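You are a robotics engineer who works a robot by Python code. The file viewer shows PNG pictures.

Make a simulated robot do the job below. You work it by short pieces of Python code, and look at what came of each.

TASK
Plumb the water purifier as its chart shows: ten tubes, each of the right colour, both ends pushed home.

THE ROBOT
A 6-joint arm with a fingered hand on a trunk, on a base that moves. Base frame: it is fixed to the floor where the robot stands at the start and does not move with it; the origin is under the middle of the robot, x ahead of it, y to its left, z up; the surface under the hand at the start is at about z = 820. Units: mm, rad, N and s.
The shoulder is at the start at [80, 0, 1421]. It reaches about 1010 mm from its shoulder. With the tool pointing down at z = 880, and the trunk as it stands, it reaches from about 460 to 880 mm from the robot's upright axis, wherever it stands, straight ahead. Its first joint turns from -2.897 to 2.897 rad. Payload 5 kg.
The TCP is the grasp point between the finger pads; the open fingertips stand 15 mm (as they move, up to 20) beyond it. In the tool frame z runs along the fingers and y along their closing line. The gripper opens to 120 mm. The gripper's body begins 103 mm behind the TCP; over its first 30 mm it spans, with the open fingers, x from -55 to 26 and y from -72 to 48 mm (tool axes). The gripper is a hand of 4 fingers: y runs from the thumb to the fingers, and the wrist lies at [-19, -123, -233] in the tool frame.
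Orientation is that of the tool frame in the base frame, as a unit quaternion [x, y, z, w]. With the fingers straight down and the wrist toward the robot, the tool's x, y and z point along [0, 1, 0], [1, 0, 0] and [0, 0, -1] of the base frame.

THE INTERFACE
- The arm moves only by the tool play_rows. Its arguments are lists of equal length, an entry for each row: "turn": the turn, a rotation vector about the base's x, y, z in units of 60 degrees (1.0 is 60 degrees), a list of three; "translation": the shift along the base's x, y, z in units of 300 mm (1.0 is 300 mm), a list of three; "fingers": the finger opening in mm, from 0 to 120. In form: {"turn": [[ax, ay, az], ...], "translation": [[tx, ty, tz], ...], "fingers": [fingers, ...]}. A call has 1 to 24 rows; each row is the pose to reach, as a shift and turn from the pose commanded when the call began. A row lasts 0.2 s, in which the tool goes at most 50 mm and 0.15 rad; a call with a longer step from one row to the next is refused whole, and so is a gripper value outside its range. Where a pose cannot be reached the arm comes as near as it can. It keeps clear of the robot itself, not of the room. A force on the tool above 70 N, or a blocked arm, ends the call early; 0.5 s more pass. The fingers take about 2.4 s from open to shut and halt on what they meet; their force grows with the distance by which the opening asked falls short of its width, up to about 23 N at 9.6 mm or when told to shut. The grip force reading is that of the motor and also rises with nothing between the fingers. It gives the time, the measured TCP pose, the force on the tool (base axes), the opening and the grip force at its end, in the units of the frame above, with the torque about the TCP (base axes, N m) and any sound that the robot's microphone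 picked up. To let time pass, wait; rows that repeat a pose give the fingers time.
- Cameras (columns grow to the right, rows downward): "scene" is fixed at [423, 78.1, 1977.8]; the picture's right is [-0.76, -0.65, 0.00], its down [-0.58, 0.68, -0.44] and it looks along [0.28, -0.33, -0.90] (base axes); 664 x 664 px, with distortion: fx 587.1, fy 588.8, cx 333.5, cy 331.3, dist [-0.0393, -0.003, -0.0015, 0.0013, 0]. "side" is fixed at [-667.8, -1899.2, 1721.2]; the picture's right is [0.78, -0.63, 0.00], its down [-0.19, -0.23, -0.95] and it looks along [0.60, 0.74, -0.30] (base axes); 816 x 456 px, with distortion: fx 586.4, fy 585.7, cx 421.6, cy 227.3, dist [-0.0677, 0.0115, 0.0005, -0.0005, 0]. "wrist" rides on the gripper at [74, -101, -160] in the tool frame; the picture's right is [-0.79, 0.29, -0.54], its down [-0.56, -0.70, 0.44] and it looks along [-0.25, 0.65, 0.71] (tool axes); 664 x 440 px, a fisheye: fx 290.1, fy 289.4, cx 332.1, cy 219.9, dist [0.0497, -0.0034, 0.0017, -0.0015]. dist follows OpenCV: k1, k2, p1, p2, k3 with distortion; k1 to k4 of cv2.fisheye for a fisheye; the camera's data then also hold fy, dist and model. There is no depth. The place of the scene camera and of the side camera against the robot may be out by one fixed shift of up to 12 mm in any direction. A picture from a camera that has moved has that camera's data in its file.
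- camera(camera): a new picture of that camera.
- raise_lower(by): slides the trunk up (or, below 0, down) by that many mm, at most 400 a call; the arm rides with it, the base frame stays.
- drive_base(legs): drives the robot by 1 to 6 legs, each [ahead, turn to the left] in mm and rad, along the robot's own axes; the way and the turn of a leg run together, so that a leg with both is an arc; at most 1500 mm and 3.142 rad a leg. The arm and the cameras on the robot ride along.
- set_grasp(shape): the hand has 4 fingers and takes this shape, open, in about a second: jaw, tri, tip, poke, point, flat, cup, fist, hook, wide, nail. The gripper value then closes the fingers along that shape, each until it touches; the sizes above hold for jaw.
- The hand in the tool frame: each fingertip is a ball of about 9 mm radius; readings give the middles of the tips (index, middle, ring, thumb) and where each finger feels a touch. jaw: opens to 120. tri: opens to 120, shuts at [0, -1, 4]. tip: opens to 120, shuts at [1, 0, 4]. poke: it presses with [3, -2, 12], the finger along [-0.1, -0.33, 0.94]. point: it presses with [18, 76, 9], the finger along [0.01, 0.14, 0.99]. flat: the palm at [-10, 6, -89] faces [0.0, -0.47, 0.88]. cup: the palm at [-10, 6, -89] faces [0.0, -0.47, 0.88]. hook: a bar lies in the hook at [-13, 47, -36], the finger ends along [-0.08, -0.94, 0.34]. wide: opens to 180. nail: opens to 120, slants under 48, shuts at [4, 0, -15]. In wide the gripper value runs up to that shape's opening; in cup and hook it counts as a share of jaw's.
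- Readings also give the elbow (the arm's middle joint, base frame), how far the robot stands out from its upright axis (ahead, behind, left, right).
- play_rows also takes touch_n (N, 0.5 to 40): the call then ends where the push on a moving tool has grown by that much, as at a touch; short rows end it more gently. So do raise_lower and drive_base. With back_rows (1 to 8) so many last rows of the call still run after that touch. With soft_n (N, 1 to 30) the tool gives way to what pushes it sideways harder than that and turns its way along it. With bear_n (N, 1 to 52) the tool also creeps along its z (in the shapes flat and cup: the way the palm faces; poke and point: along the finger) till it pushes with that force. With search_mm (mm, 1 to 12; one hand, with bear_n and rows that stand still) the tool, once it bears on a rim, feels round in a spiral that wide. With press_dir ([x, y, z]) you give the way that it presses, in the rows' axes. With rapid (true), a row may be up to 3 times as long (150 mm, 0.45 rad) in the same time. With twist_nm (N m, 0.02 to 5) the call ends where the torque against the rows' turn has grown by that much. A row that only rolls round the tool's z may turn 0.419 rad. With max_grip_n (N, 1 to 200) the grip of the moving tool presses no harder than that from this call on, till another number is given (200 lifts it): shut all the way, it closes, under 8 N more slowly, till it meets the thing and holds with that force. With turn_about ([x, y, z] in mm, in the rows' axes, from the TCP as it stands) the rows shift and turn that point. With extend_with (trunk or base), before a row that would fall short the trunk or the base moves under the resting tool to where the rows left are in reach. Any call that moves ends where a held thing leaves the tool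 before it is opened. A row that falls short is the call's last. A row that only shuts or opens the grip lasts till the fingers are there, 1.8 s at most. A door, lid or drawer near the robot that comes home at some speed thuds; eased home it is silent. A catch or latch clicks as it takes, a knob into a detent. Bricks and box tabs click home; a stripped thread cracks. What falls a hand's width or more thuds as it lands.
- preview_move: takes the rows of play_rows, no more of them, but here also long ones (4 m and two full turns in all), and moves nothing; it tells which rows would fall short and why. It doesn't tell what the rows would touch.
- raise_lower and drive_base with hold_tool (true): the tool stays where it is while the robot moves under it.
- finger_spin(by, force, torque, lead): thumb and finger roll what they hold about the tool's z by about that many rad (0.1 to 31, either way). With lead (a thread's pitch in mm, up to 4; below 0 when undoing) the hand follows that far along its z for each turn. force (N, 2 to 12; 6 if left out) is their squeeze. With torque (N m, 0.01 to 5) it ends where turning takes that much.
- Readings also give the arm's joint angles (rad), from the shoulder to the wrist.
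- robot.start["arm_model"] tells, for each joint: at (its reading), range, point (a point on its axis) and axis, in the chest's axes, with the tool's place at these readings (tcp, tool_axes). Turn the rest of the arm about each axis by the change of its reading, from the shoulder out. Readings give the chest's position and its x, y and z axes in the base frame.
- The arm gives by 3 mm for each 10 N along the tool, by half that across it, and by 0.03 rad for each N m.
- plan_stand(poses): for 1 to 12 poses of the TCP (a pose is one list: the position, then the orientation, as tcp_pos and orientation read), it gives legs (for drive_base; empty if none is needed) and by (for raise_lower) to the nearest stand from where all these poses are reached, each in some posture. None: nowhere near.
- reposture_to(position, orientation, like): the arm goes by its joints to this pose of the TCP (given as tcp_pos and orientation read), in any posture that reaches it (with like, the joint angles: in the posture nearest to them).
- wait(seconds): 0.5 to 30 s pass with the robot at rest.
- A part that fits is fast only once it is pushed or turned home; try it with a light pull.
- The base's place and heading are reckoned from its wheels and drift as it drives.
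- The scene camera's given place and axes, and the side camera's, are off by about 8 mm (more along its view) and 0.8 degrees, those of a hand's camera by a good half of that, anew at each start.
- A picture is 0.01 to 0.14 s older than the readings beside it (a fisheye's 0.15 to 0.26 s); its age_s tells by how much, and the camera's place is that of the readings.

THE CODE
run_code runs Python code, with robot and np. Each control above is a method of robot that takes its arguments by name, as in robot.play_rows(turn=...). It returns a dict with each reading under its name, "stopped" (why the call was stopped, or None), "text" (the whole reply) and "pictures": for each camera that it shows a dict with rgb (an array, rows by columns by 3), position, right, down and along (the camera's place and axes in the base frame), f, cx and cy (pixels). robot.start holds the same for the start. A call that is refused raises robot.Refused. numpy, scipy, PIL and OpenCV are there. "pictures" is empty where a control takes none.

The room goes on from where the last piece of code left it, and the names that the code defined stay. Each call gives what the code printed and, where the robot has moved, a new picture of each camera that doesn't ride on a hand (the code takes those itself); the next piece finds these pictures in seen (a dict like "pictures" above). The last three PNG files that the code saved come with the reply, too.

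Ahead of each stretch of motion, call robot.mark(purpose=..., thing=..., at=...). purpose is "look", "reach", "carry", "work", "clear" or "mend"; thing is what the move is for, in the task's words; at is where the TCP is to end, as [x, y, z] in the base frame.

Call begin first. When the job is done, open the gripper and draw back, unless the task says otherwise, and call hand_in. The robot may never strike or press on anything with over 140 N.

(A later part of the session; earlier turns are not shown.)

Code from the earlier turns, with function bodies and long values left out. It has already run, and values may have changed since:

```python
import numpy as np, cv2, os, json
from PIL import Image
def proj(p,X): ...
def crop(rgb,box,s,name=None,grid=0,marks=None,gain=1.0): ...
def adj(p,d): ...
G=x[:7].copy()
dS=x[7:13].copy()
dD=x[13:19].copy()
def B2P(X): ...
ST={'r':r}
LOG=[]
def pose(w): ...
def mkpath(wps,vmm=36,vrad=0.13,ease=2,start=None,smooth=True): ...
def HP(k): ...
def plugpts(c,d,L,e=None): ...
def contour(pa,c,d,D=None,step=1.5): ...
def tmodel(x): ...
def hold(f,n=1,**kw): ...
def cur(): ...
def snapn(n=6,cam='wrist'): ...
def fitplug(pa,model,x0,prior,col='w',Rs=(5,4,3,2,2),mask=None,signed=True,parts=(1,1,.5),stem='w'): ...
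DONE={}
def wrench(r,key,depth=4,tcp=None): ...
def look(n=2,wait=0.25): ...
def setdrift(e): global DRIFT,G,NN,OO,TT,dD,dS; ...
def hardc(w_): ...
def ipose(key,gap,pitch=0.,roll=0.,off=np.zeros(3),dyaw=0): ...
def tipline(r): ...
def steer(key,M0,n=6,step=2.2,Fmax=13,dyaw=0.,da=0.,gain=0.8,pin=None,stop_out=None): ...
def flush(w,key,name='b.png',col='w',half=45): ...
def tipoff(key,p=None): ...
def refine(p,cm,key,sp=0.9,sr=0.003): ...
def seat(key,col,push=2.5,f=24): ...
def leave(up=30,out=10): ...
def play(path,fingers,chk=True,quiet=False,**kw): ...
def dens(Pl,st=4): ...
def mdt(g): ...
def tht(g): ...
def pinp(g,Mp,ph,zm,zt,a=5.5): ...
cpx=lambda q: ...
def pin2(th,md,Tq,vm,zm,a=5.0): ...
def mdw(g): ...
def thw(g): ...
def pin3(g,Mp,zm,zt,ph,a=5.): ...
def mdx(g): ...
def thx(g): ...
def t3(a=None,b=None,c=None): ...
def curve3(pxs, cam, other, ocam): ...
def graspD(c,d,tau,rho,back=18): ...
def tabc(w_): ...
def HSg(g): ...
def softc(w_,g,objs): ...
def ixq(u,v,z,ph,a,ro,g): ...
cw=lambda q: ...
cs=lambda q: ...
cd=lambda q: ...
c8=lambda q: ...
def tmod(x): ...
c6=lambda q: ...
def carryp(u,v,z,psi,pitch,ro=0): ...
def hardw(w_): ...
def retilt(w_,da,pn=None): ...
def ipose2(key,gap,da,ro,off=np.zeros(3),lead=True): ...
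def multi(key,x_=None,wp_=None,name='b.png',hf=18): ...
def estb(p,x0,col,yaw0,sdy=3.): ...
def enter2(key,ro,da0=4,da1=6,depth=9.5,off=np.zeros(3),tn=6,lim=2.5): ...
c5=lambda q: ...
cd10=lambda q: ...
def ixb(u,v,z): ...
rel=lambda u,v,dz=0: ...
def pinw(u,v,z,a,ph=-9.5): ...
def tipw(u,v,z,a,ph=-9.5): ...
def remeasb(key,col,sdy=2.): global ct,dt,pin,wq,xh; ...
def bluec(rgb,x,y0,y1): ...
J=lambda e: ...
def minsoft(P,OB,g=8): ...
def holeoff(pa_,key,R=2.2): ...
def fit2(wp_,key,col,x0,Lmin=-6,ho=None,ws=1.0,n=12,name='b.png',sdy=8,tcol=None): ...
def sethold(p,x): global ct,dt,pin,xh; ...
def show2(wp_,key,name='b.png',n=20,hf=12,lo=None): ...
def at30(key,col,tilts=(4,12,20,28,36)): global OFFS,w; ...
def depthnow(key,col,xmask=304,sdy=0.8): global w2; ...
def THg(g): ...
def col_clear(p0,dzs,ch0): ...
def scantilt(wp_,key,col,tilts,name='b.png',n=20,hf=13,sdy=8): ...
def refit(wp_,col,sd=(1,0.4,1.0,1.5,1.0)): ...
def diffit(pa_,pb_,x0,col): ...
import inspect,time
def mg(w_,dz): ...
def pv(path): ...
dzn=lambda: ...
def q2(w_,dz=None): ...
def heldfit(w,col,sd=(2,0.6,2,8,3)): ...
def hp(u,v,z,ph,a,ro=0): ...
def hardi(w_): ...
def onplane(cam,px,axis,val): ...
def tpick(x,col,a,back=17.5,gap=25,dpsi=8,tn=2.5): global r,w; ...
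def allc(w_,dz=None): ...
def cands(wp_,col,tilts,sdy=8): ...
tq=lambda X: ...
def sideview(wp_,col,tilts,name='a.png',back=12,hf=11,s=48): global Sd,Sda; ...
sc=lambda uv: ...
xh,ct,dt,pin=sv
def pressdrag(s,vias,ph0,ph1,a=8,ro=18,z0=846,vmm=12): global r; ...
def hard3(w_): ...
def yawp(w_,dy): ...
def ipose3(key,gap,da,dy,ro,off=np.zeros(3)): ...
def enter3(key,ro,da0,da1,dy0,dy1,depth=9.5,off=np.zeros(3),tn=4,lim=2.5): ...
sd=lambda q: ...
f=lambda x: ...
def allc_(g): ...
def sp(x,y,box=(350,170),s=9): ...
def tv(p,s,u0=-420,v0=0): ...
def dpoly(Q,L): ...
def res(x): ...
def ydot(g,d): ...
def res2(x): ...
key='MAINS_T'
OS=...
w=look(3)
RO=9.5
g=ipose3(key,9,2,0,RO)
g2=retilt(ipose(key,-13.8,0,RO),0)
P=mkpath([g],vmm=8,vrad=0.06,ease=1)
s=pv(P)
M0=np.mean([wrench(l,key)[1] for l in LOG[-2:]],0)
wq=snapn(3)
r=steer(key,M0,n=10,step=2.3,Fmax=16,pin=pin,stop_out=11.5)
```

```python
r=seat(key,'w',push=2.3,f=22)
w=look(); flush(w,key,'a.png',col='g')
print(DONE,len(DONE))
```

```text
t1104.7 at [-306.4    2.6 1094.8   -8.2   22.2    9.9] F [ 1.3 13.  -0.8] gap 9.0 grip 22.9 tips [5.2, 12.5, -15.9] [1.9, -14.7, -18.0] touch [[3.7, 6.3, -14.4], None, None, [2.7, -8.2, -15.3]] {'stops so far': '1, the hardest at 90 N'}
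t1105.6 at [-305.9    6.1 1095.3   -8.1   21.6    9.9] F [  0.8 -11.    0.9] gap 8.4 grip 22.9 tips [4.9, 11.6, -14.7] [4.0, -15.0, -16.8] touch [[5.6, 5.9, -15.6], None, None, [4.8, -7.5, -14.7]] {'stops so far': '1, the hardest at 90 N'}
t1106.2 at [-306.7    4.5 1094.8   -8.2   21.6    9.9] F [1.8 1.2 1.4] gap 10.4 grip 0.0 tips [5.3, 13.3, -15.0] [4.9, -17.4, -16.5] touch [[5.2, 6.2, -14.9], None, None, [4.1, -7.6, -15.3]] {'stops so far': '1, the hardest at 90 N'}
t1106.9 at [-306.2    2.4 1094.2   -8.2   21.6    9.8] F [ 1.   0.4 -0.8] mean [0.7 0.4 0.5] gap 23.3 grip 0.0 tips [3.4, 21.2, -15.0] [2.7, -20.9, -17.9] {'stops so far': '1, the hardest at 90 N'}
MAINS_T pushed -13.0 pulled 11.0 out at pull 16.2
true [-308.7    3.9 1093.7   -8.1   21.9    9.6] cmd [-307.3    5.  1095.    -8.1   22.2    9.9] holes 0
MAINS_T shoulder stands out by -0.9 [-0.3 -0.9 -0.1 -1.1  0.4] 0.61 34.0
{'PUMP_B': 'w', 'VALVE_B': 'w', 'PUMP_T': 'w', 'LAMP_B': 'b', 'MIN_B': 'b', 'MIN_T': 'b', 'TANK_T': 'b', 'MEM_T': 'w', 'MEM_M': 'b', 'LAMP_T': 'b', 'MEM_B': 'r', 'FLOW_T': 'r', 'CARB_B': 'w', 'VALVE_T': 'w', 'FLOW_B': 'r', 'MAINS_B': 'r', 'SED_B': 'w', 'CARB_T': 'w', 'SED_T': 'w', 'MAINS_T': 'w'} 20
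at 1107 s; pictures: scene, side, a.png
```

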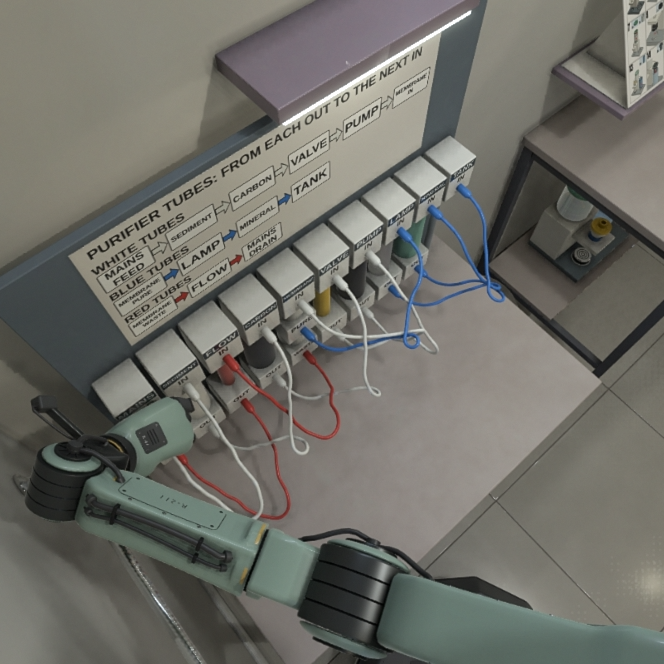

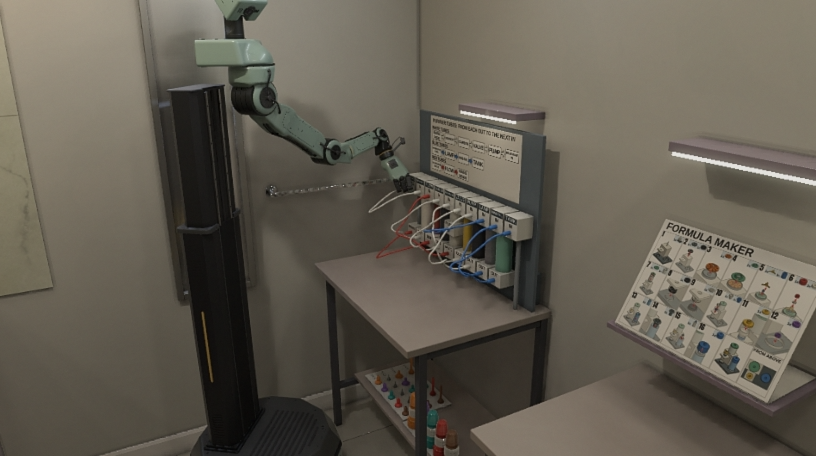

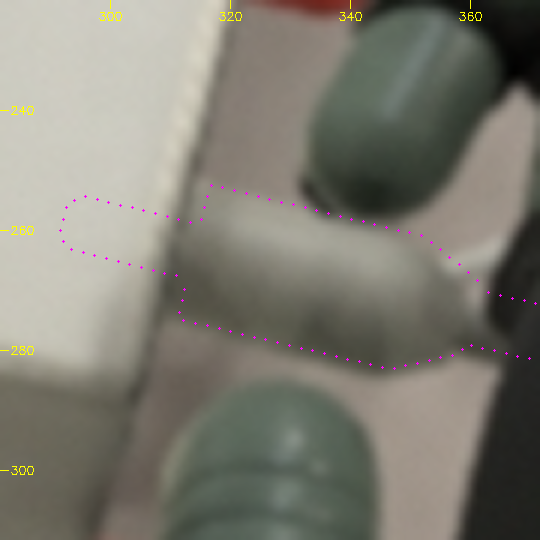

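```python
c0=cur(); L0=leave(18,12)+[0,0,0,2,3,0]
E=[0,335,1160,92,4,0]
P=mkpath([L0,[-288,80,1152,8,22,9],[-190,240,1175,52,12,3],E],vmm=38,vrad=0.13,ease=2)
OS2=dict(OS); OS2['Yl']=dens([(-305,22,1110),(-305,60,1104),(-295,130,1070),(-270,215,1020),(-235,200,1020),(-226,90,1080)])
s=pv(P); print(s[:30],len(P),round(min(q2(p) for p in P),2),[allc(p)[0] for p in P],[round(float(hardc(p))) for p in P[:6]],[softc(p,23,OS2)[:40] for p in P[:4]])
assert s.startswith('every') and len(P)<=24 and min(q2(p) for p in P)>-0.26 and min(hardc(p) for p in P)>24
robot.mark(purpose="clear", thing="water purifier", at=[float(v) for v in pose(P[-1])[0]])
F=[22]*5+[min(90,22+8*(i+1)) for i in range(len(P)-5)]
r=play(P,F,chk=False)
w=look(6)
Image.fromarray(crop(w['rgb'],(0,0,664,440),2,gain=1.4)).save('a.png')
S=snapn(16,'scene'); Sa=adj(S,dS); Image.fromarray(crop(S['rgb'],(70,110,530,550),3,gain=1.3)).save('b.png')
Sd=snapn(20,'side'); Sda=adj(Sd,dD); Image.fromarray(crop(Sd['rgb'],(355,160,545,310),7,gain=1.5)).save('c.png')
```

```text
every row is in reach
fingerti 17 -0.03 [13, 34, 59, 79, 98, 99, 99, 99, 99, 99, 99, 99, 99, 99, 99, 99, 99] [34, 43, 63, 86, 109, 133] ['SEDplug:17(15) Ycord:15(15) Yl:10(23) ta', 'SEDplug:28(16) Ycord:24(16) Yl:19(24) ta', 'SEDplug:47(16) Ycord:35(16) Yl:39(24) ta', 'SEDplug:65(16) Ycord:48(16) Yl:57(24) ta']
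t1111.0 at [   0.2  334.6 1159.9   92.2    3.7   -0.1] F [0.1 0.1 0.7] gap 86.7 grip 0.1 tips [-0.2, 53.1, 4.5] [-0.5, -55.3, 3.0] {'stops so far': '1, the hardest at 90 N'}
true [   0.5  334.4 1159.9   92.3    3.7   -0.2] cmd [   0.  335. 1160.   92.    4.    0.] holes 0
at 1111 s; pictures: scene, side, a.png, b.png, c.png
```

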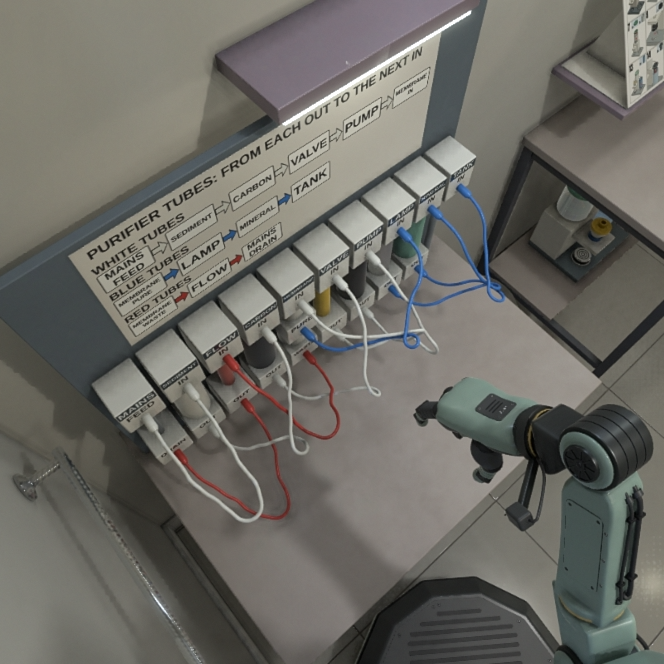

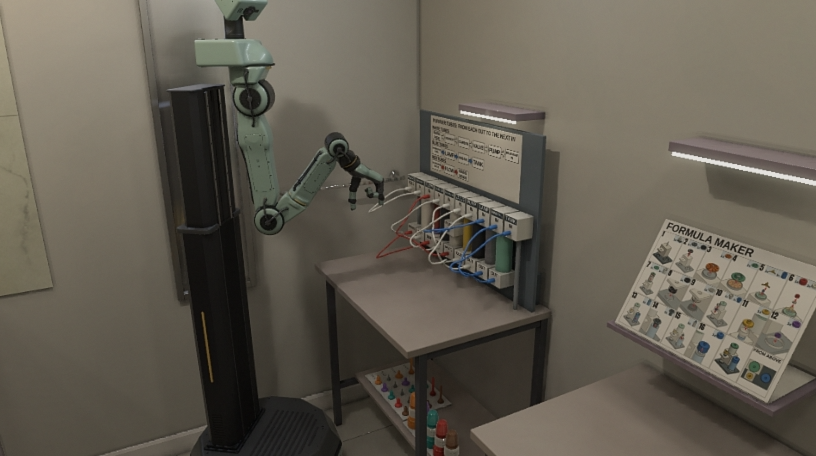

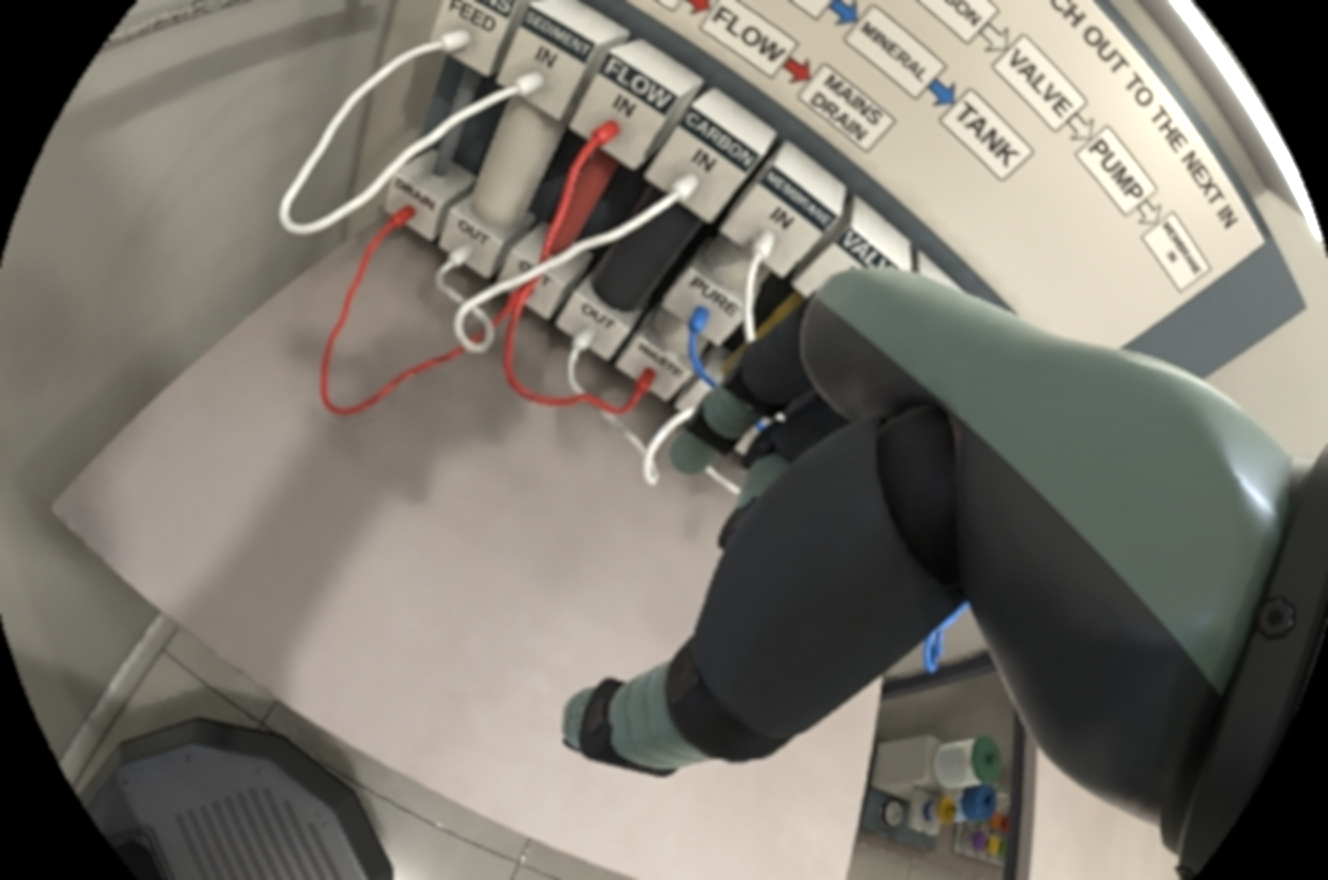

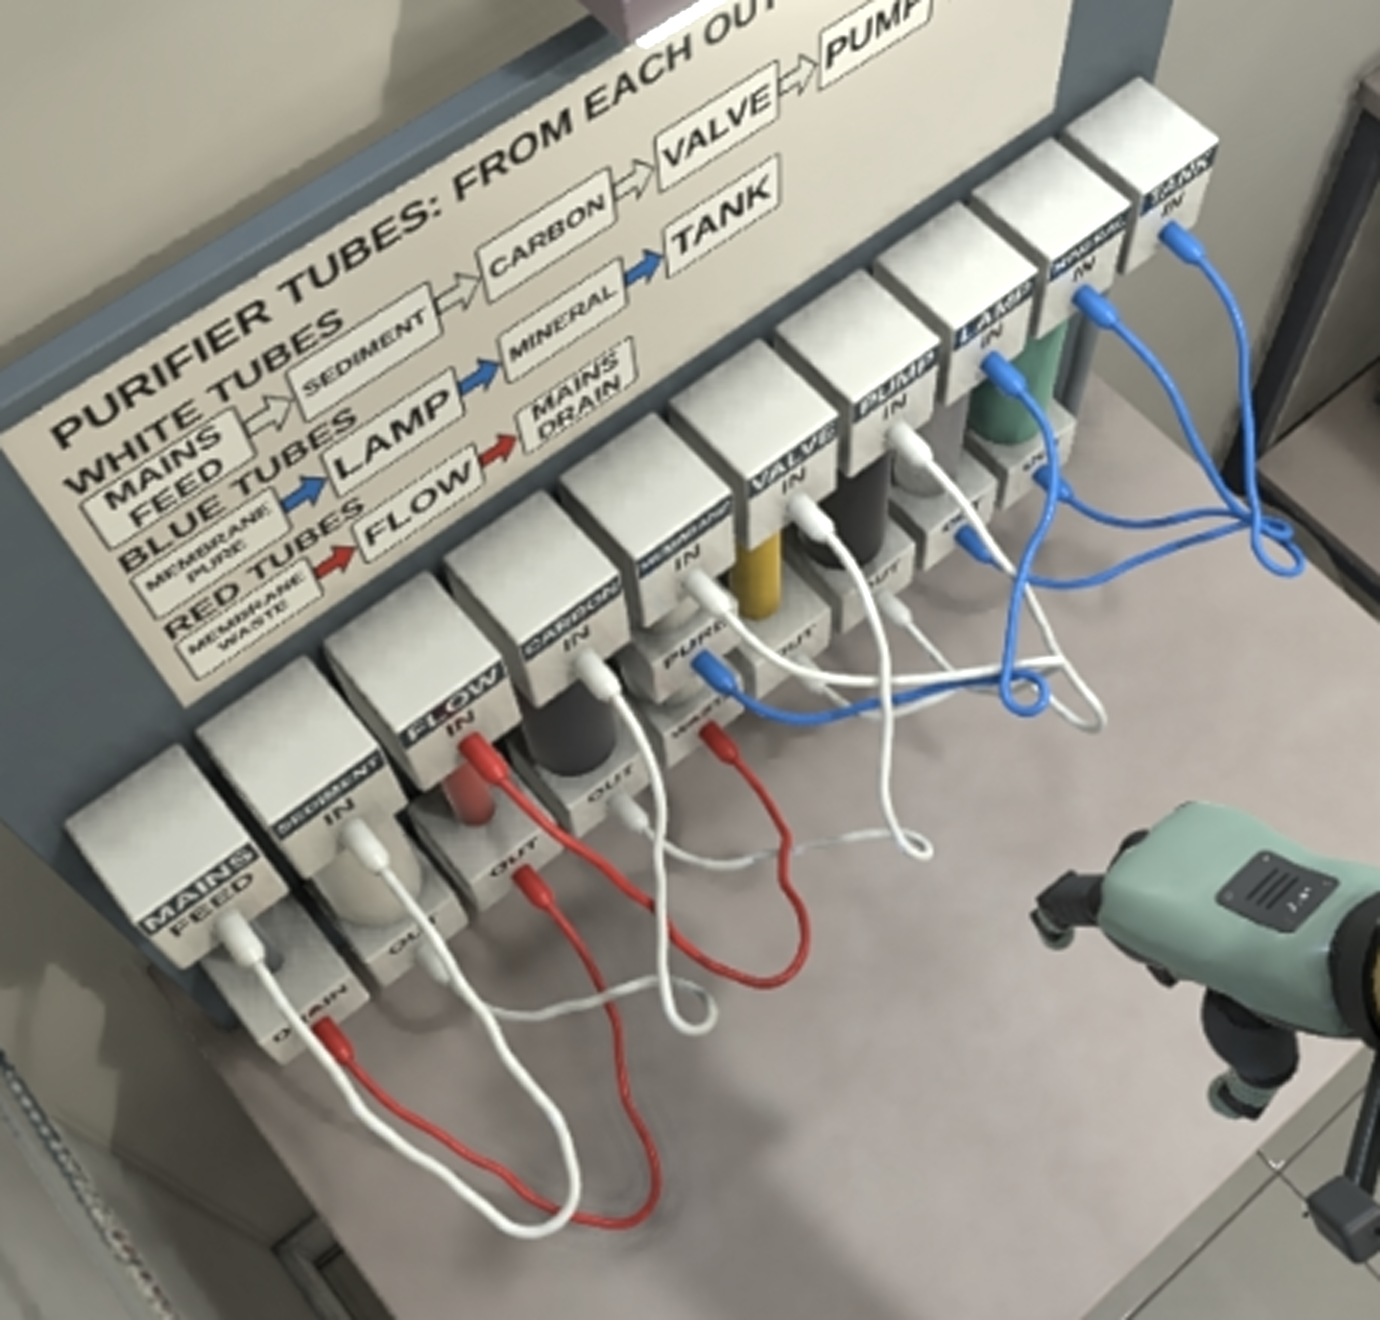

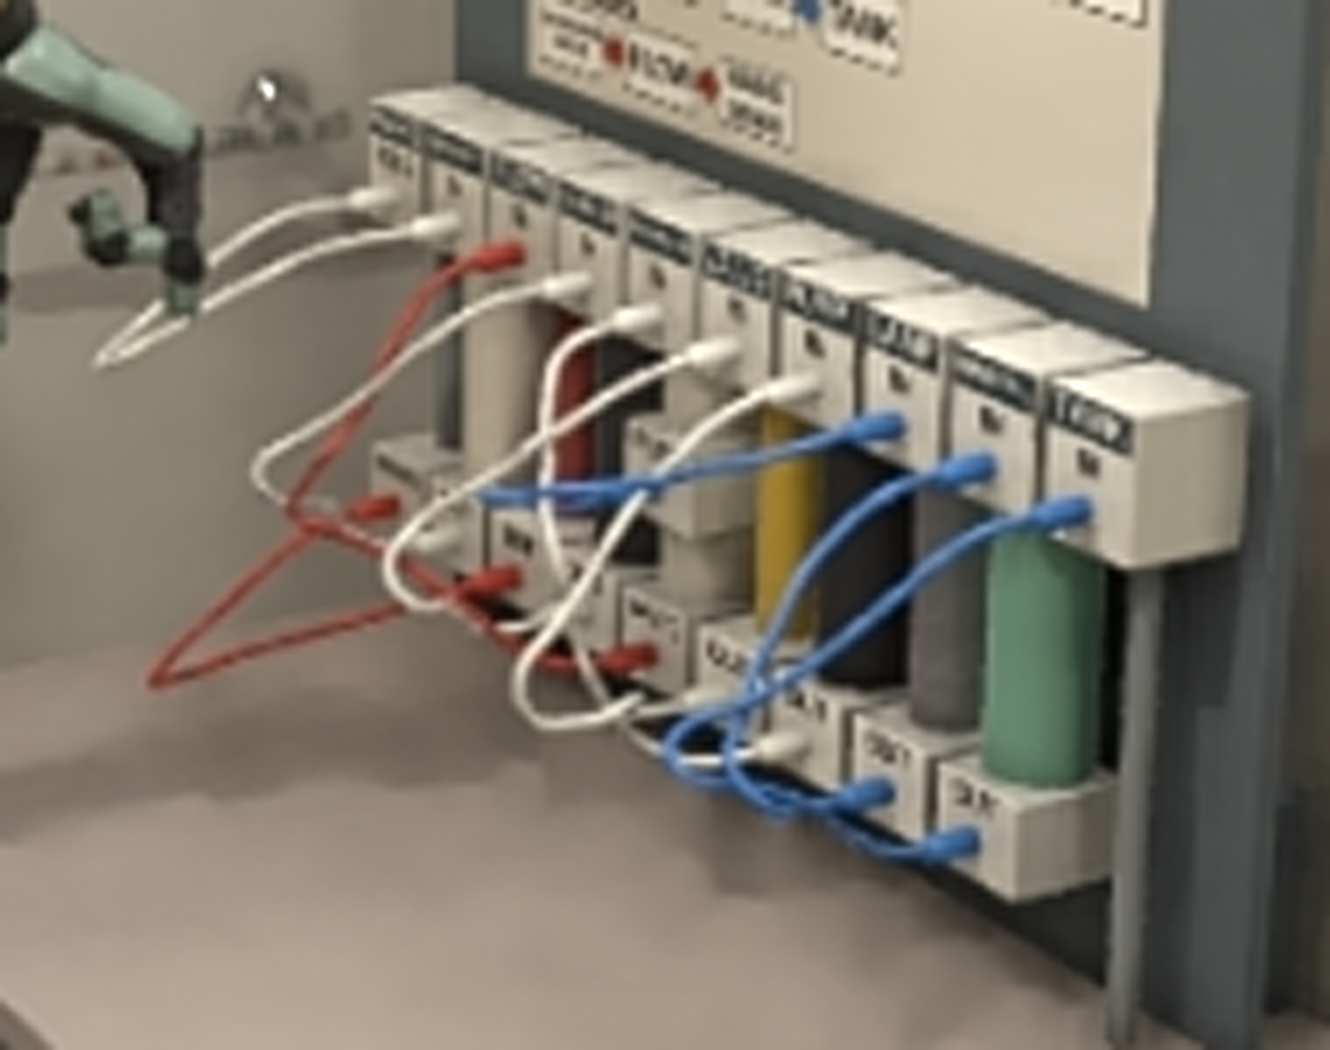

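```python
S=snapn(40,'scene'); Sa=adj(S,dS)
order=['MAINS_T','SED_T','FLOW_T','CARB_T','MEM_T','VALVE_T','PUMP_T','LAMP_T','MIN_T','TANK_T','MAINS_B','SED_B','FLOW_B','CARB_B','MEM_B','MEM_M','VALVE_B','PUMP_B','LAMP_B','MIN_B']
tiles=[]
for k in order:
    col=DONE[k]; x0=np.r_[B2P(HP(k)),np.degrees(G[2]-np.arctan2(NN[1],NN[0])),0]
    try:
        x,inf=fitplug(Sa,tmodel,x0,lambda x:1.5*(x-x0)/np.array([1.0,6,0.3,2,1]),col=col,stem=col,Rs=(3,2,2),parts=(0,1,.3))
        print(k,col,'out %.1f'%(x[1]-x0[1]),'du %.1f'%(x[0]-x0[0]),inf['rms'],inf['W'])
    except Exception as e: print(k,e)
    c,d=tmodel(x0); ctr=np.round(proj(Sa,c-14*d)[0]).astype(int); hf=16; s=8
    im=crop(S['rgb'],(ctr[0]-hf,ctr[1]-hf,ctr[0]+hf,ctr[1]+hf),s,gain=1.3).copy(); L,n_,part=contour(Sa,c,d,step=2.5)
    for q in proj(Sa,plugpts(c,d,L[part>0])): cv2.circle(im,tuple(((q-ctr+hf+.5)*s).round().astype(int).tolist()),1,(255,255,0),-1)
    cv2.putText(im,k,(4,250),0,0.5,(0,0,0),1); tiles.append(im)
Image.fromarray(np.vstack([np.hstack(tiles[i:i+5]) for i in range(0,20,5)])).save('a.png')
```

```text
MAINS_T w out 0.7 du 0.1 0.53 30.0
SED_T w out -5.2 du 0.6 0.89 25.0
FLOW_T r out 1.5 du 0.5 0.64 28.0
CARB_T w out 1.7 du 0.1 0.59 27.0
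MEM_T w out -3.7 du 1.1 1.13 24.0
VALVE_T w out 2.2 du 0.3 0.45 26.0
PUMP_T w out 1.3 du 0.4 0.72 26.0
LAMP_T b out 2.3 du -0.3 0.47 26.0
MIN_T b out 1.9 du -0.1 0.25 25.0
TANK_T b out 1.7 du -0.4 0.32 25.0
MAINS_B r out 1.3 du 0.4 0.64 26.0
SED_B w out 1.7 du 1.6 0.97 22.0
FLOW_B r out 2.2 du 0.1 0.26 24.0
CARB_B w out -1.1 du 0.7 0.89 17.0
MEM_B r out 1.8 du 0.1 0.29 22.0
MEM_M b out 0.8 du 0.9 0.43 26.0
VALVE_B w out -1.9 du 0.6 0.79 19.0
PUMP_B w out -3.9 du 0.2 1.13 19.0
LAMP_B b out 0.2 du 0.1 0.81 23.0
MIN_B b out 1.4 du 0.5 0.7 21.0
at 1111 s; pictures: a.png
```

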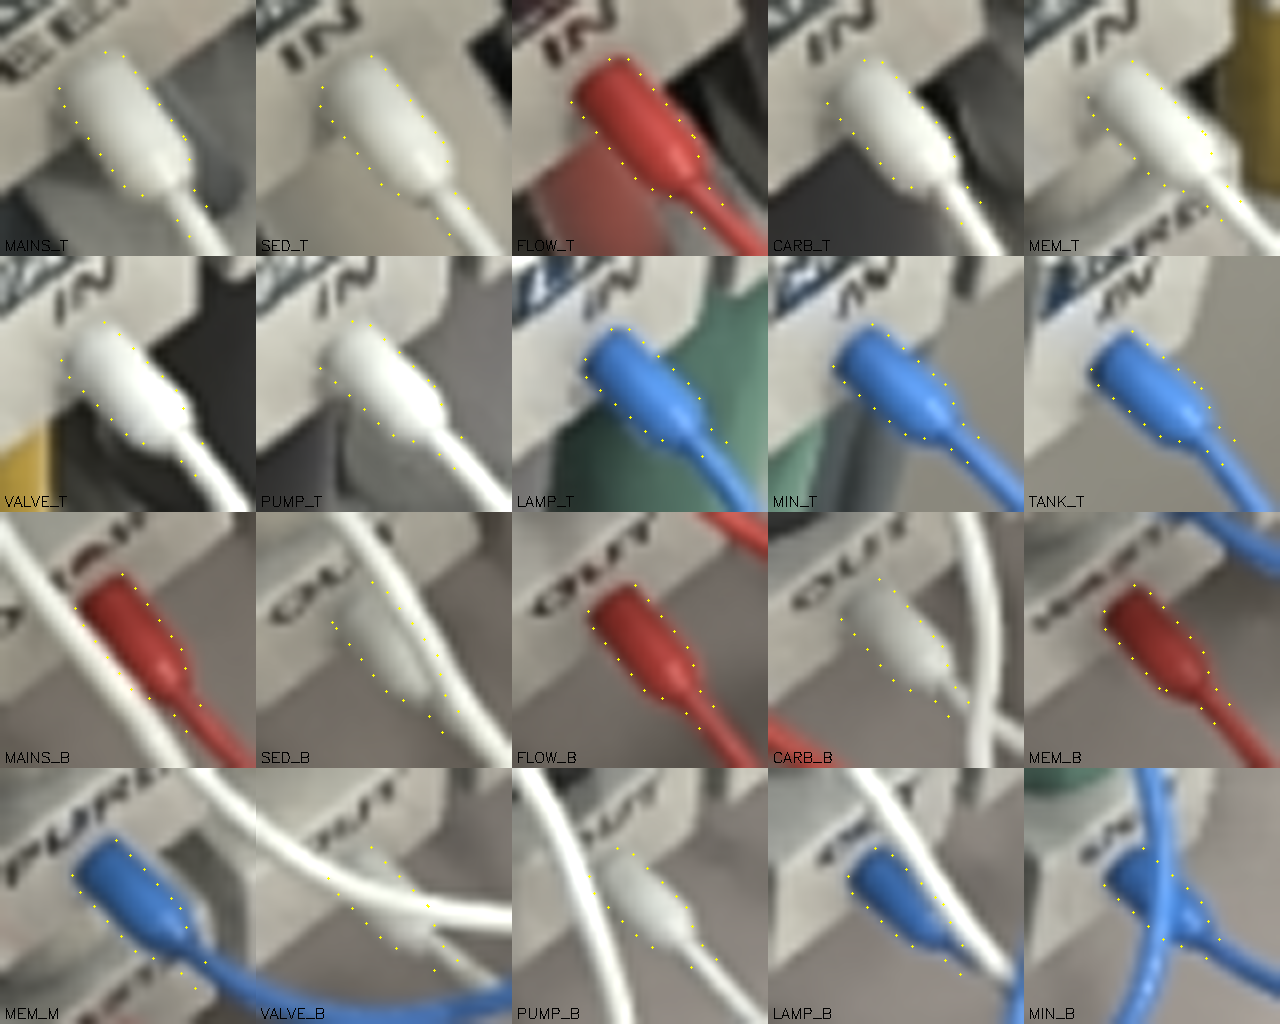

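Request:
hand_in()

```text
Handed in.
```

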